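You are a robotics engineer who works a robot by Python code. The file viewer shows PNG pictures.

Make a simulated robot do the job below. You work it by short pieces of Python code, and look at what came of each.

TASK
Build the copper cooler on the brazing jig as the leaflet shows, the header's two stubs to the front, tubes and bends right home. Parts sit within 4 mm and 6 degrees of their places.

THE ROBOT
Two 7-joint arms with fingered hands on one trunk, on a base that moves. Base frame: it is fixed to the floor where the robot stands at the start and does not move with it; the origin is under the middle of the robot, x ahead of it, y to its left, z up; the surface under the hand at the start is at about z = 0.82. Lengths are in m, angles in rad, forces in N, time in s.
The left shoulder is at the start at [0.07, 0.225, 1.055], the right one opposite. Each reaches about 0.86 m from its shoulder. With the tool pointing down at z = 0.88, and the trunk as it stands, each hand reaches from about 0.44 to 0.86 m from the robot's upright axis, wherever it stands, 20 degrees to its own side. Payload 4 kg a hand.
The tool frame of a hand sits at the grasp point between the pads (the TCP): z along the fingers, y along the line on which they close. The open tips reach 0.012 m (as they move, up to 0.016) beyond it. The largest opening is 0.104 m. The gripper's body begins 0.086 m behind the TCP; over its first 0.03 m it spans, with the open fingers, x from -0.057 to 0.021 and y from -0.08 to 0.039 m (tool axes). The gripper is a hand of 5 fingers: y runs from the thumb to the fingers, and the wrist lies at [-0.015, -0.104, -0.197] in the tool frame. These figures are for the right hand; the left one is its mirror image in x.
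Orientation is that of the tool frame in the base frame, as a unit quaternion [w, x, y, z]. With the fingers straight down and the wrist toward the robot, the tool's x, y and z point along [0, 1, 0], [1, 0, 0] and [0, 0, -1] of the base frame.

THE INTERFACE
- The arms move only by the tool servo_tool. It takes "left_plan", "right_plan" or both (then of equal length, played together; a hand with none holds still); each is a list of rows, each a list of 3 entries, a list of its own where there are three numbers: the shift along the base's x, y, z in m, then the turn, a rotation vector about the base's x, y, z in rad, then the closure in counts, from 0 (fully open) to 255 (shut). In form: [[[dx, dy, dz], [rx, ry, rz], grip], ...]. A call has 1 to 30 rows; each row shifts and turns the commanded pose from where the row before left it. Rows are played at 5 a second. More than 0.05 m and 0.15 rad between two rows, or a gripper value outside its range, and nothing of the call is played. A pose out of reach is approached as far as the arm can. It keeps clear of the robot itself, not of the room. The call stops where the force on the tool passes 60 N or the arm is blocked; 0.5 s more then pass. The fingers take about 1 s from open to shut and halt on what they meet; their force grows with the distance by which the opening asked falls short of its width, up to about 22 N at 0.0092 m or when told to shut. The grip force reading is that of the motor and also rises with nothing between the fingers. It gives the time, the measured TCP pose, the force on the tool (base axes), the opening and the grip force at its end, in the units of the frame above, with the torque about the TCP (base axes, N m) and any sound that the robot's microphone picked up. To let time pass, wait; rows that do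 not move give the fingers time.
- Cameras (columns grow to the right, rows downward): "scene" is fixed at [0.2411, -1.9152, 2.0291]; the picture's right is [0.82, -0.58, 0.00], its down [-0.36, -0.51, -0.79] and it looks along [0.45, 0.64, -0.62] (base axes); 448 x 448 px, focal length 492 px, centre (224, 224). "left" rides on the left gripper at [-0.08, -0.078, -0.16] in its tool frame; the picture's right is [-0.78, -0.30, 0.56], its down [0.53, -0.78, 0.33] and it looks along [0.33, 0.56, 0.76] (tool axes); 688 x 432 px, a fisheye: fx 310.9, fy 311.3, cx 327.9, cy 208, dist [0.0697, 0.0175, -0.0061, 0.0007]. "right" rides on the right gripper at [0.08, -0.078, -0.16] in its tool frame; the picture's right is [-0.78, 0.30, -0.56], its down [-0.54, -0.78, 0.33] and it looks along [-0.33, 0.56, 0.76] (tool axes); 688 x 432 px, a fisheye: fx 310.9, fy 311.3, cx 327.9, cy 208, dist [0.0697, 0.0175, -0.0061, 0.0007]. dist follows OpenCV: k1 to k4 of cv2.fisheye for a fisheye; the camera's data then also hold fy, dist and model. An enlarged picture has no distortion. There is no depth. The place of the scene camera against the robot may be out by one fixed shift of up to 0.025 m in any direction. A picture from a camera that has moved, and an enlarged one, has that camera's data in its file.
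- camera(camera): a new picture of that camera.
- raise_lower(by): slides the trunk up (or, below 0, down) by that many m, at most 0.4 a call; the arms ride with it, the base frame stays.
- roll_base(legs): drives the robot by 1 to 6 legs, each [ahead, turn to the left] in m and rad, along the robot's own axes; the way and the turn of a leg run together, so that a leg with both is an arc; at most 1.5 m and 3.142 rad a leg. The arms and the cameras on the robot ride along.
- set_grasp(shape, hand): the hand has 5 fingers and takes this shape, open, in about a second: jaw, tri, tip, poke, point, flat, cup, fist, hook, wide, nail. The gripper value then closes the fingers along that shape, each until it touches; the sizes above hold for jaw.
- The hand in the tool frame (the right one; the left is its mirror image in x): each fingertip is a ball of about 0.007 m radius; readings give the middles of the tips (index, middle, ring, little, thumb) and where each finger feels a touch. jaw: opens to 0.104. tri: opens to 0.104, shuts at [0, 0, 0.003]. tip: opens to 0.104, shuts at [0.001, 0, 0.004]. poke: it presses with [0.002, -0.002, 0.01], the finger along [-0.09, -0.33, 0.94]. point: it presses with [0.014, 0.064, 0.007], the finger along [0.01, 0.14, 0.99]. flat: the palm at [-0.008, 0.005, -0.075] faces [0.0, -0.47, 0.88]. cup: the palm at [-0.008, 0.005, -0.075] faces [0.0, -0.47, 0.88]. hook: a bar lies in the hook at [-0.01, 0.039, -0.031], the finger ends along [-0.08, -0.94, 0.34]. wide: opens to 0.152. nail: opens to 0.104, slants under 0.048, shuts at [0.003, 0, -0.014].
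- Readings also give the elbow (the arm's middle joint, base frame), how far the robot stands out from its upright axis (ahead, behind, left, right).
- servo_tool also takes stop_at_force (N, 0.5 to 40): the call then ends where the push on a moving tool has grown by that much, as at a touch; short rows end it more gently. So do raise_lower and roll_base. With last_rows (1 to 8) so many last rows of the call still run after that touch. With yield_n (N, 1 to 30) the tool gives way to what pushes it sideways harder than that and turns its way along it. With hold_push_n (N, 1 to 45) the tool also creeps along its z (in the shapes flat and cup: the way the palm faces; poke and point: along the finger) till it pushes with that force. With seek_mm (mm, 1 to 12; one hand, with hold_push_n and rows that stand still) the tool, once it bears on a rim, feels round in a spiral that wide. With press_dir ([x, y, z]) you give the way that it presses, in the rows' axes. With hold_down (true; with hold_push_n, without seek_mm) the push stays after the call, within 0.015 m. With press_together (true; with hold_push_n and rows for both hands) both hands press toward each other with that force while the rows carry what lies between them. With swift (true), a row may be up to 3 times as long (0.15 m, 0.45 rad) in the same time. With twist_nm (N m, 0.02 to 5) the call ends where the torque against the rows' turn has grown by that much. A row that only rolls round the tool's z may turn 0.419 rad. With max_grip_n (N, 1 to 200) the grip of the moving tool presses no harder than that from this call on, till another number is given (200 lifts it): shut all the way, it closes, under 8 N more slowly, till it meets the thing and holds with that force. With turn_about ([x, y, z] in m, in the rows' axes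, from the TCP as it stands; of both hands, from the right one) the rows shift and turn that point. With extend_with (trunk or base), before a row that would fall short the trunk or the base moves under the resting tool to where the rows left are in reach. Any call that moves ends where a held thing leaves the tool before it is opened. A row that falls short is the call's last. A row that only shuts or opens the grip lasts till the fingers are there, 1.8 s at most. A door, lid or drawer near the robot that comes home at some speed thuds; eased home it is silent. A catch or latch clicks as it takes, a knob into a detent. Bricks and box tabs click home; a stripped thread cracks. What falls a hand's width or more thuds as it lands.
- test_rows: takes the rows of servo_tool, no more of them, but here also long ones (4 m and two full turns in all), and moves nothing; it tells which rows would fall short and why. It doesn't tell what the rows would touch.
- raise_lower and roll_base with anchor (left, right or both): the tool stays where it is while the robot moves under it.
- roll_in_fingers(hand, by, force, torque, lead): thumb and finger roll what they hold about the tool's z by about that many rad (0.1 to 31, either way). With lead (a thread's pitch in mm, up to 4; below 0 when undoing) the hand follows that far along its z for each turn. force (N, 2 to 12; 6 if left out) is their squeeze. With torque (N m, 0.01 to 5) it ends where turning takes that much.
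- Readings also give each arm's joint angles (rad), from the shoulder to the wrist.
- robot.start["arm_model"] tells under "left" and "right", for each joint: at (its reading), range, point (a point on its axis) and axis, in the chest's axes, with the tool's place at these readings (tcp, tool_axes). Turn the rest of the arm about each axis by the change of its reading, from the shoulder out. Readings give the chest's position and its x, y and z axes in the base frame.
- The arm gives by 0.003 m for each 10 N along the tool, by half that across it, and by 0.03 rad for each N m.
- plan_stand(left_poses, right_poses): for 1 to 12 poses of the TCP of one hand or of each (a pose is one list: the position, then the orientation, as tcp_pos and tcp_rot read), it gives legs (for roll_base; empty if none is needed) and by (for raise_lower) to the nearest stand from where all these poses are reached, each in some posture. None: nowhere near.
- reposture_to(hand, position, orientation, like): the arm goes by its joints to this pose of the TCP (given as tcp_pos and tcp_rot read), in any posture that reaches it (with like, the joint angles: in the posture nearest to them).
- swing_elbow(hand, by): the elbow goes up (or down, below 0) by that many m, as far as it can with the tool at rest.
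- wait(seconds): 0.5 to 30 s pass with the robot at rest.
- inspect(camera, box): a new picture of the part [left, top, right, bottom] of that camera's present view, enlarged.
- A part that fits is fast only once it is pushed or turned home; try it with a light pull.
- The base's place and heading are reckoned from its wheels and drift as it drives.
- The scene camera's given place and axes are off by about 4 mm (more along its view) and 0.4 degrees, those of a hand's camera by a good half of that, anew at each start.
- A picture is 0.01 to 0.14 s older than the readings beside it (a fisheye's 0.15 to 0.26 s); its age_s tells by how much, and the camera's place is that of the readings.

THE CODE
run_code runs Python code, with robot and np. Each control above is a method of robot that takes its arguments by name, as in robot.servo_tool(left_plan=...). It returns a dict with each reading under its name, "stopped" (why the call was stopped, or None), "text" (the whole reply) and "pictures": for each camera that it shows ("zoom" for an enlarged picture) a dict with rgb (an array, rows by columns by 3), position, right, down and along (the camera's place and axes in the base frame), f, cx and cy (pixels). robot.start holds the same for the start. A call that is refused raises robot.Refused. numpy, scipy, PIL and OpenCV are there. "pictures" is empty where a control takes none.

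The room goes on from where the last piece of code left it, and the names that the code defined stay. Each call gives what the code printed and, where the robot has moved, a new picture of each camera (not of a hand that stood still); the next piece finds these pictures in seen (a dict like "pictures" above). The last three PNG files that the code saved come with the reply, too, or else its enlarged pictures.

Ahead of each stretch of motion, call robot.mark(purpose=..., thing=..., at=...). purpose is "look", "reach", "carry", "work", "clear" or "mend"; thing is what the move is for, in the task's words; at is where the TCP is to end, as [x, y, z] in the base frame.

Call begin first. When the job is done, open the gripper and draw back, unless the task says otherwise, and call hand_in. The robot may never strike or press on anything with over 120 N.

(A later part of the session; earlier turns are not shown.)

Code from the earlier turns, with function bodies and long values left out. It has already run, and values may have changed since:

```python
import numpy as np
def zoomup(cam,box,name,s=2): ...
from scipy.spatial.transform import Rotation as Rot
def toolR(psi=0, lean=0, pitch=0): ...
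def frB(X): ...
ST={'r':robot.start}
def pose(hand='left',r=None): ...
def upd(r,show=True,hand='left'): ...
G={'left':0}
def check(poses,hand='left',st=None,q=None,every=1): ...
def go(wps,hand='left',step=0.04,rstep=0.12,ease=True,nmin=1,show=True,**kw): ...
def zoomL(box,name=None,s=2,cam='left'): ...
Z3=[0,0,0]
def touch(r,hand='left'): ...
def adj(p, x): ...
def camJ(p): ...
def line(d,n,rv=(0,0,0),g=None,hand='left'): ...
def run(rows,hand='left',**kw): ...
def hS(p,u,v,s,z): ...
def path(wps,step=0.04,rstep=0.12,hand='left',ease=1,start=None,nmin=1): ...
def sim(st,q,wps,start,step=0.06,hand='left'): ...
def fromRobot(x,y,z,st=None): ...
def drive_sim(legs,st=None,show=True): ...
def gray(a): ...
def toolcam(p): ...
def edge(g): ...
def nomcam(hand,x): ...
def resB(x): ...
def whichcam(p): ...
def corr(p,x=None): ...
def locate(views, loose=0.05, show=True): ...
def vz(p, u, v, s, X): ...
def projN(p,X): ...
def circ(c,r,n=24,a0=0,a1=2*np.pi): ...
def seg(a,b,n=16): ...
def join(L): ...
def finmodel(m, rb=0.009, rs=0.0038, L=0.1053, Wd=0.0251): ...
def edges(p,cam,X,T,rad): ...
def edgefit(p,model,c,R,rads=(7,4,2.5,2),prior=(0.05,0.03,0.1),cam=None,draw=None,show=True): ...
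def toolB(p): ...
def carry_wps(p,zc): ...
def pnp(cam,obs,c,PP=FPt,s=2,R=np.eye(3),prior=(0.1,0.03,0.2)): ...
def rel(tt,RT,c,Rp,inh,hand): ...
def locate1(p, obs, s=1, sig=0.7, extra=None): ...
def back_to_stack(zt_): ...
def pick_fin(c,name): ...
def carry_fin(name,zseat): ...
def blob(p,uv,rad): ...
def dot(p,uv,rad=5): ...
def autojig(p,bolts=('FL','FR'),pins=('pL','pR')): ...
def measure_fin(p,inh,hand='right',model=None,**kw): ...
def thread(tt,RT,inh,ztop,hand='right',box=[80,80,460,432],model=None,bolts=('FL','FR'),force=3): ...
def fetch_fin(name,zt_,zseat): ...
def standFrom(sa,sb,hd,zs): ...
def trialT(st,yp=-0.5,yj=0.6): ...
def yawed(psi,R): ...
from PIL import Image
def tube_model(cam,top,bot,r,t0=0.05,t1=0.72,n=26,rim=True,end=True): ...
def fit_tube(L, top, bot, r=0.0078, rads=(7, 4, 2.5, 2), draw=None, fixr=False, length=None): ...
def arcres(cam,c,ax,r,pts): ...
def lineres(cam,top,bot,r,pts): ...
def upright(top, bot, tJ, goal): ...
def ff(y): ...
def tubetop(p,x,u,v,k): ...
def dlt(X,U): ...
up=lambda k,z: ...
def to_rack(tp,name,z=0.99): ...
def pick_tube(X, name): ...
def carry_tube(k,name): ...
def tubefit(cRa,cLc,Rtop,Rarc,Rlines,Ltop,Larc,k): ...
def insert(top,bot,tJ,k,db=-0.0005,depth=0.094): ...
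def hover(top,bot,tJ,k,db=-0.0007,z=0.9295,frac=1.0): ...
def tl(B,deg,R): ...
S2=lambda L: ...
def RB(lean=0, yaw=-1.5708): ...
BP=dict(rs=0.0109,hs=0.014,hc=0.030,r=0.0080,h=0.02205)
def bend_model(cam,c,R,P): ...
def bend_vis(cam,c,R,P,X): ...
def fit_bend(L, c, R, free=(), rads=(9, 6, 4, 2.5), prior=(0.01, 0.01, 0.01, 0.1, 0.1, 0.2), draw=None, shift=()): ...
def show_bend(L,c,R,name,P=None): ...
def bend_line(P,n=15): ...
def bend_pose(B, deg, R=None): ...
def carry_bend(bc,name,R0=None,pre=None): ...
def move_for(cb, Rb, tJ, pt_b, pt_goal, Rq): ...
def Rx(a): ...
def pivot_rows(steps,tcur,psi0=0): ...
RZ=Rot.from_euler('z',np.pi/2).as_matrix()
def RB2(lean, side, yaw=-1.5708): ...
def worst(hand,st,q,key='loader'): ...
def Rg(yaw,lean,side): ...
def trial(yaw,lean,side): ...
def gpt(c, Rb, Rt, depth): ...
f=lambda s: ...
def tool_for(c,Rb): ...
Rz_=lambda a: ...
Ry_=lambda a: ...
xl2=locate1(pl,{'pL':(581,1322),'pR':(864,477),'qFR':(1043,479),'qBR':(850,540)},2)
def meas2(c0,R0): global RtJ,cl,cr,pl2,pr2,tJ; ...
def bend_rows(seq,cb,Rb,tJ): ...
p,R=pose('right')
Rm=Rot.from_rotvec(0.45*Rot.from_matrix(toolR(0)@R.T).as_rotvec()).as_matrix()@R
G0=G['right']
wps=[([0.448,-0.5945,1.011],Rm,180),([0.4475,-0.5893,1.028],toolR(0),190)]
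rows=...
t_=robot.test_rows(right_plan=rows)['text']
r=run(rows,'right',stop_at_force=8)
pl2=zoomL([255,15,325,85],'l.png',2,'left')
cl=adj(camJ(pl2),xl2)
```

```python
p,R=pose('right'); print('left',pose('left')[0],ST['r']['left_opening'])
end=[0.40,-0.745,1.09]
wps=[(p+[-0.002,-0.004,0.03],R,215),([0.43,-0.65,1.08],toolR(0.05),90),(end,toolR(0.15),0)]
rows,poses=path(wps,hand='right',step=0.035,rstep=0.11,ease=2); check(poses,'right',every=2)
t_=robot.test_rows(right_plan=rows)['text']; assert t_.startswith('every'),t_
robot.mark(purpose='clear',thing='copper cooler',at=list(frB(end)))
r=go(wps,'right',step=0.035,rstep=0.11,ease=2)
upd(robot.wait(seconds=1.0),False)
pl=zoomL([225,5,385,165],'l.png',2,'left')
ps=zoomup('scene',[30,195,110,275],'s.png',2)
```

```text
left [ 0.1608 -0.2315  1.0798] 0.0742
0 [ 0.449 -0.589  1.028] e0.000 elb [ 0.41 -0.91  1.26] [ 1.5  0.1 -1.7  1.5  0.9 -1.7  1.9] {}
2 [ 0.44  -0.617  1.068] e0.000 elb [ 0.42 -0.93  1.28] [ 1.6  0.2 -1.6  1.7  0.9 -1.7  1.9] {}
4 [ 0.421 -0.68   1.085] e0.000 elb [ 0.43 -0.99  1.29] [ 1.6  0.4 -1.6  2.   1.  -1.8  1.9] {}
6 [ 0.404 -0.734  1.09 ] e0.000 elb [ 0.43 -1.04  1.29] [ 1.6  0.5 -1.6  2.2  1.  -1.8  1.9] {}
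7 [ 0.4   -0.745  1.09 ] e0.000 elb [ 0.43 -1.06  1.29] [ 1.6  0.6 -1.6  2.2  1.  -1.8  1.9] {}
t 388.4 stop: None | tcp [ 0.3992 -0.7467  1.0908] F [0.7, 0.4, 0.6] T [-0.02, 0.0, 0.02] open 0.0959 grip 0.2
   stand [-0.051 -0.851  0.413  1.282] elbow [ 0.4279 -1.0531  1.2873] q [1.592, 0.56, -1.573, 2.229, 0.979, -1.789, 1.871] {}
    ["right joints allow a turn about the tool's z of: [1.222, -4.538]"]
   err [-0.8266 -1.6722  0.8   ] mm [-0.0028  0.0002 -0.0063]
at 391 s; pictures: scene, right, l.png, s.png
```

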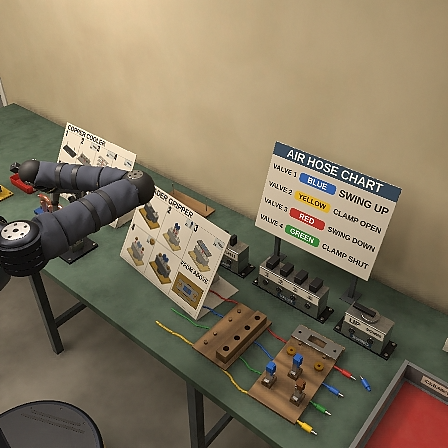

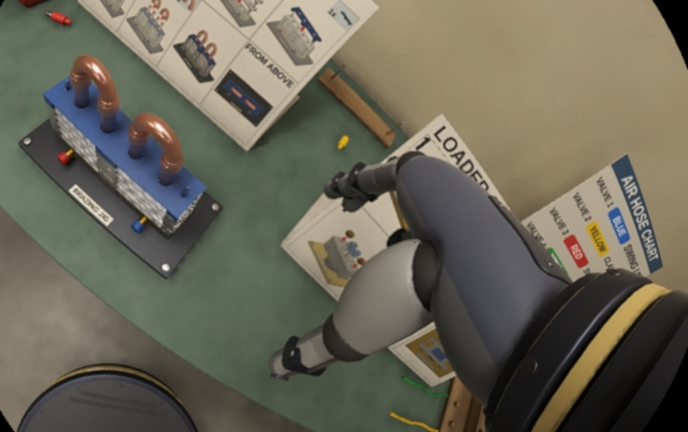

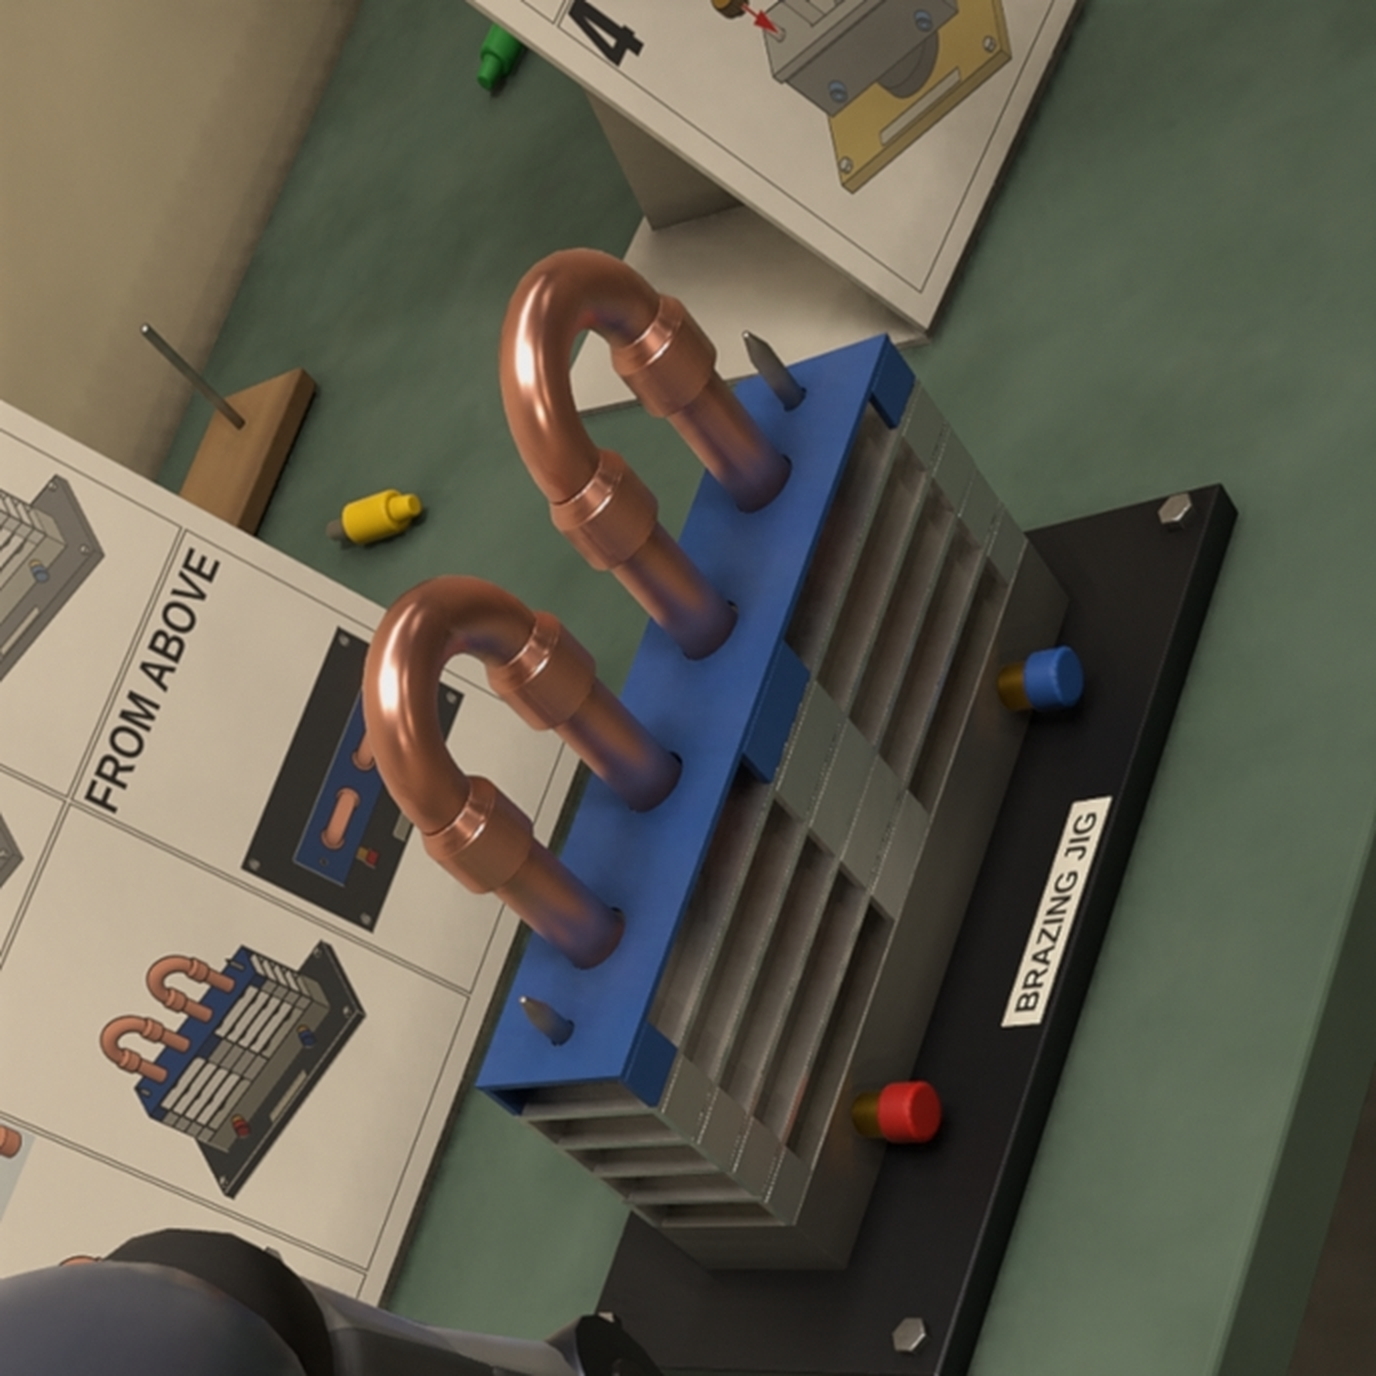

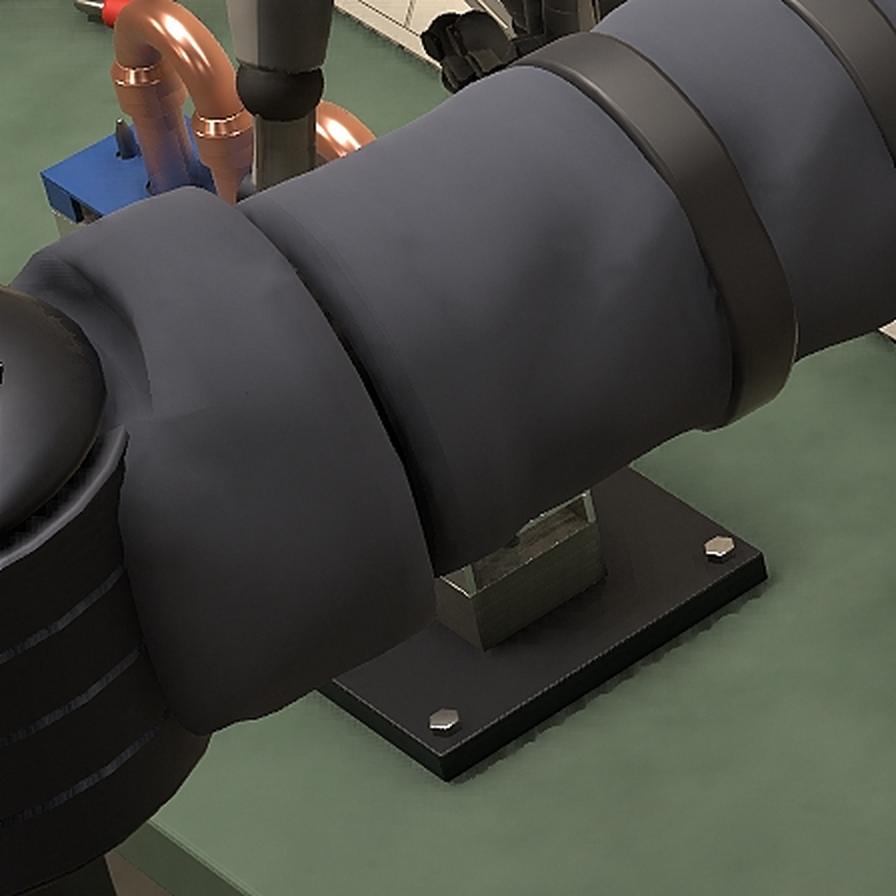

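```python
xl3=locate1(pl,{'pL':(524,1000),'pR':(746,334),'FL':(909,1336),'FR':(1175,511),'qFL':(622,1076),'qBL':(478,1086),'qFR':(887,336)},2)
pA=zoomL([240,40,320,120],None,2,'left'); pB=zoomL([255,15,325,85],None,2,'left')
for pp,bc in((pA,-0.501),(pB,-0.589)):
    cb,Rb,_=fit_bend([(pp,adj(camJ(pp),xl3))],[0.45,bc,0.961],RZ,rads=(9,6,4,2.5),prior=(0.001,0.01,0.01,0.1,0.1,0.1))
    print('  ',[np.round(cb+Rb@[s*BP['h'],0,0],4) for s in(1,-1)],np.degrees(Rot.from_matrix(Rb@RZ.T).as_rotvec()))
pr=zoomL([10,40,250,280],'r.png',2,'right')
now=robot.camera(camera='scene')['pictures']['scene']['rgb']; st0=robot.start['pictures']['scene']['rgb']
Image.fromarray(np.hstack([st0,now])).resize((1792,896),Image.LANCZOS).save('cmp.png')
```

```text
cam corr [-0.0011  0.0017 -0.0007  0.0013  0.0023 -0.0006] [ 0.2  0.3  0.6  1.1  0.4 -0.2  0.4 -0.5 -0.7 -0.4 -0.3 -0.  -0.4 -0.3]
bend c [ 0.4506 -0.5003  0.9608] rot [-0.003 -0.001  1.566] {} [] n [96] med 0.25
   [array([ 0.4507, -0.4783,  0.9607]), array([ 0.4505, -0.5224,  0.9608])] [-0.0949 -0.143  -0.2903]
bend c [ 0.4501 -0.5895  0.9607] rot [-0.006 -0.003  1.567] {} [] n [98] med 0.29
   [array([ 0.4502, -0.5674,  0.9607]), array([ 0.45  , -0.6115,  0.9607])] [-0.1027 -0.3231 -0.2213]
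at 395 s; pictures: r.png, cmp.png
```

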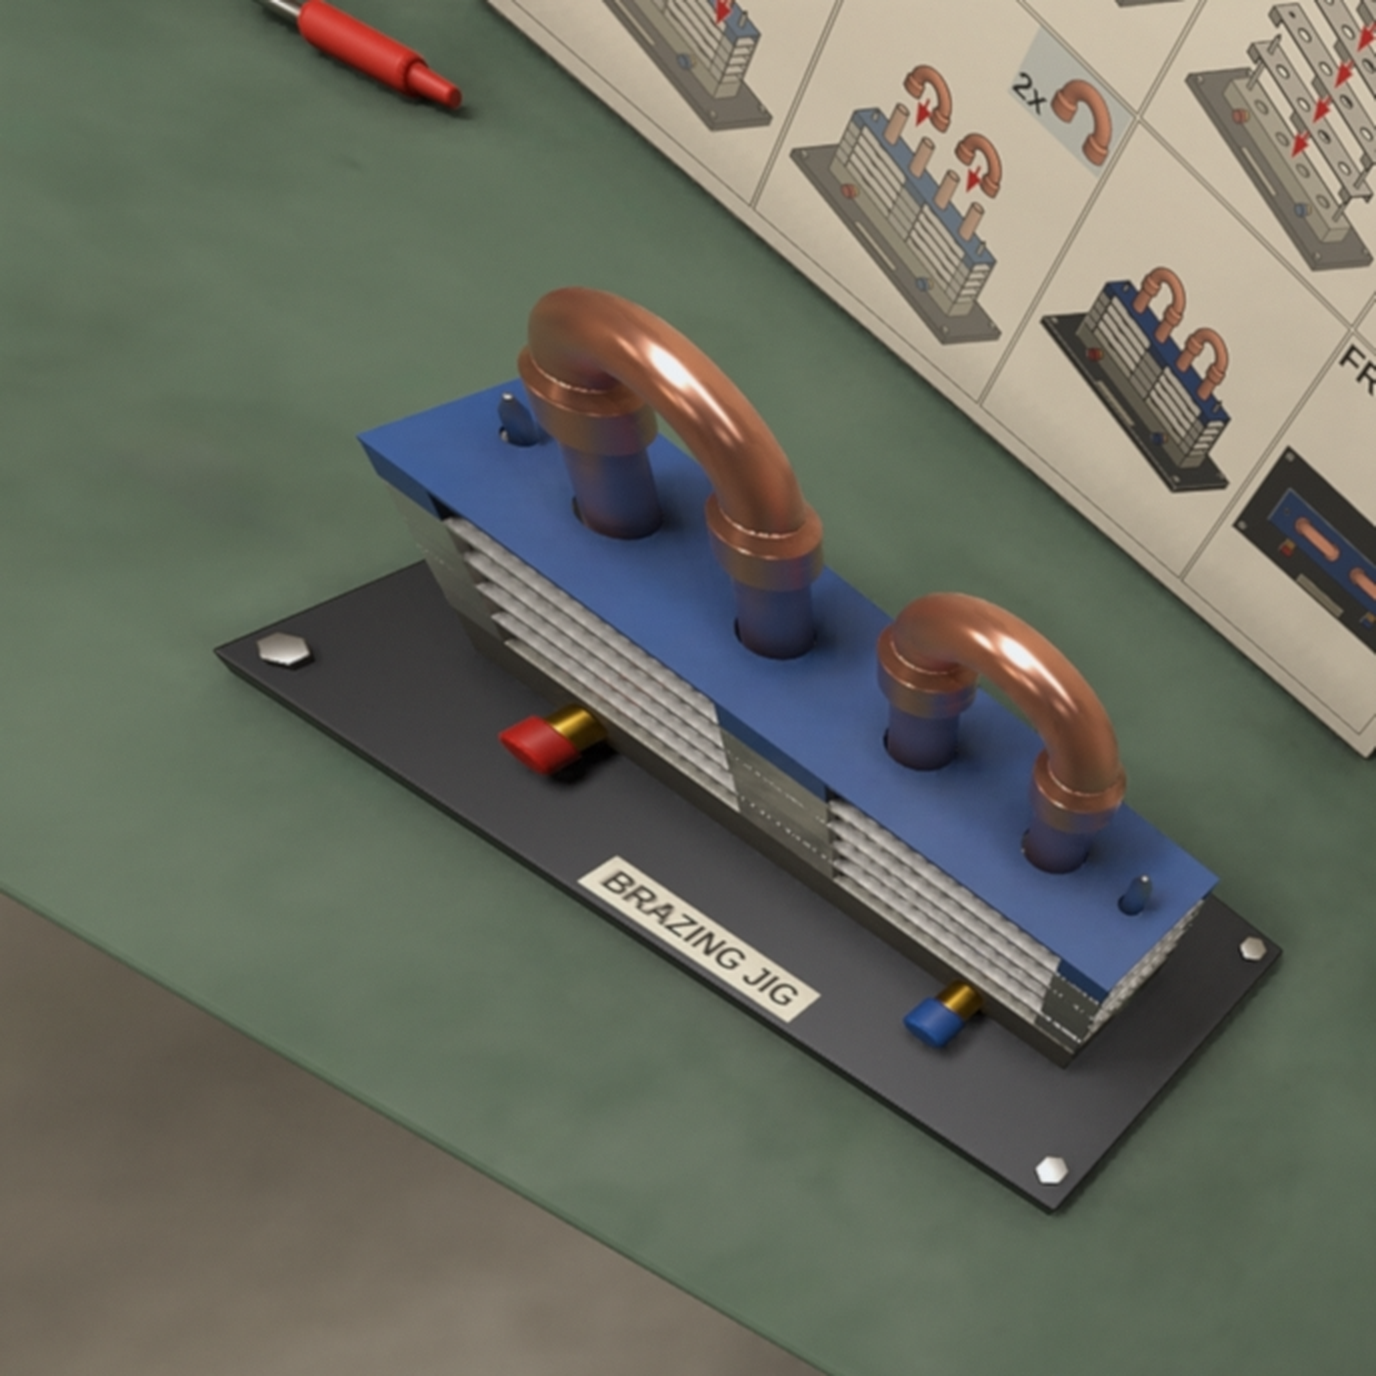

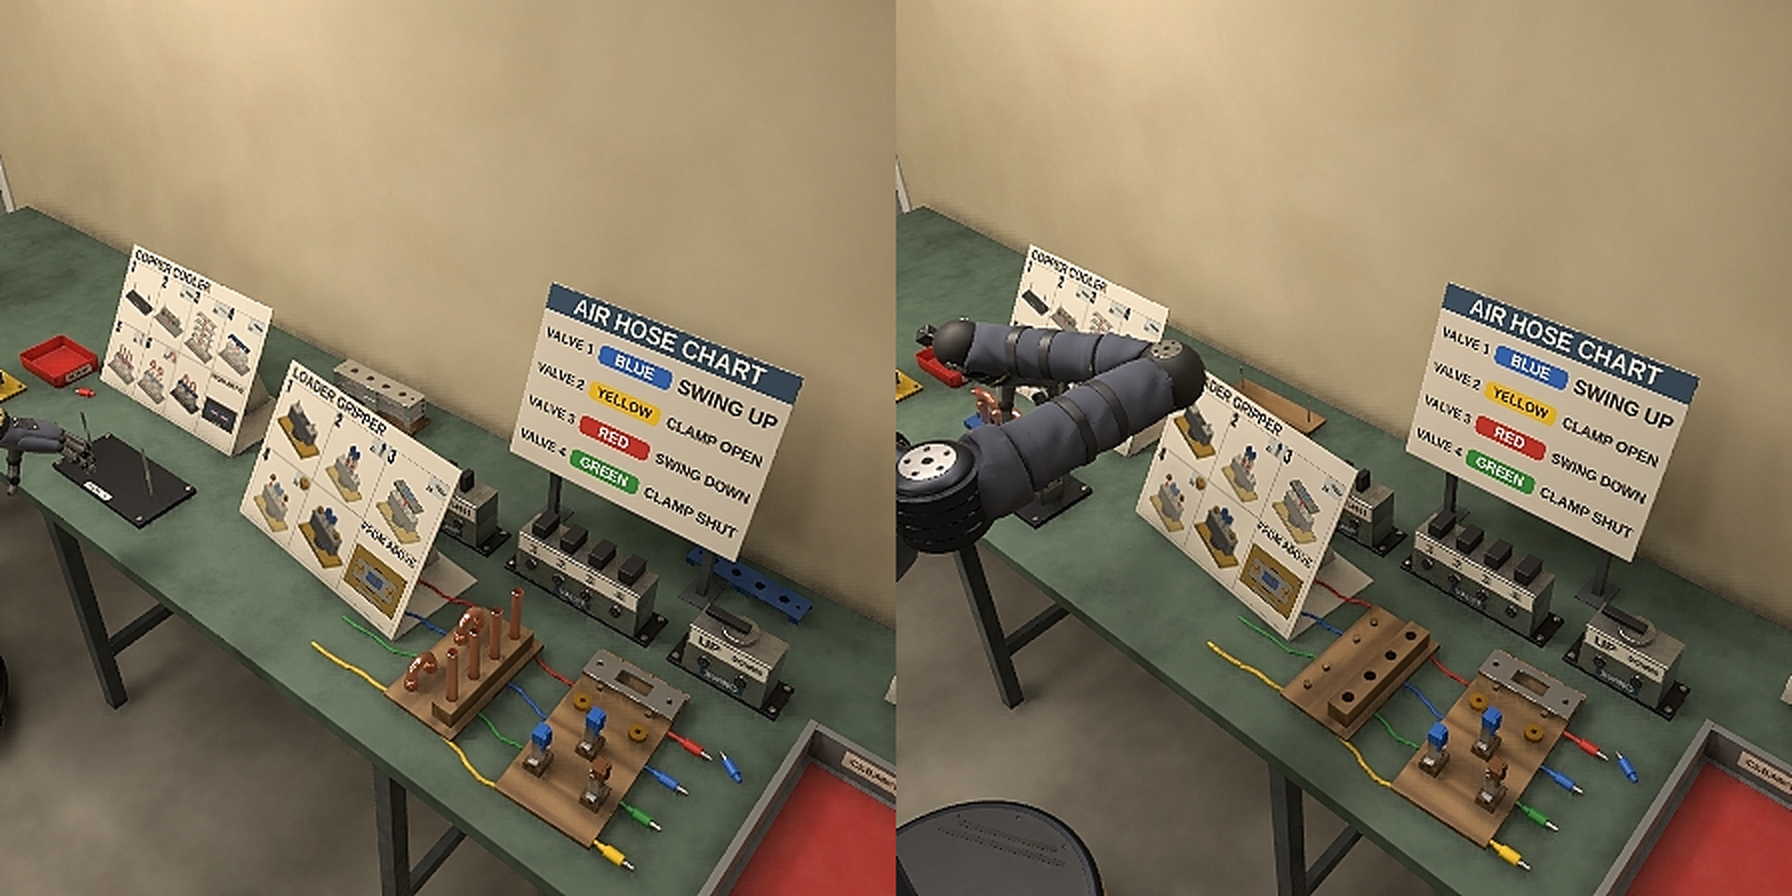

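Request:
hand_in()

```text
Handed in.
```

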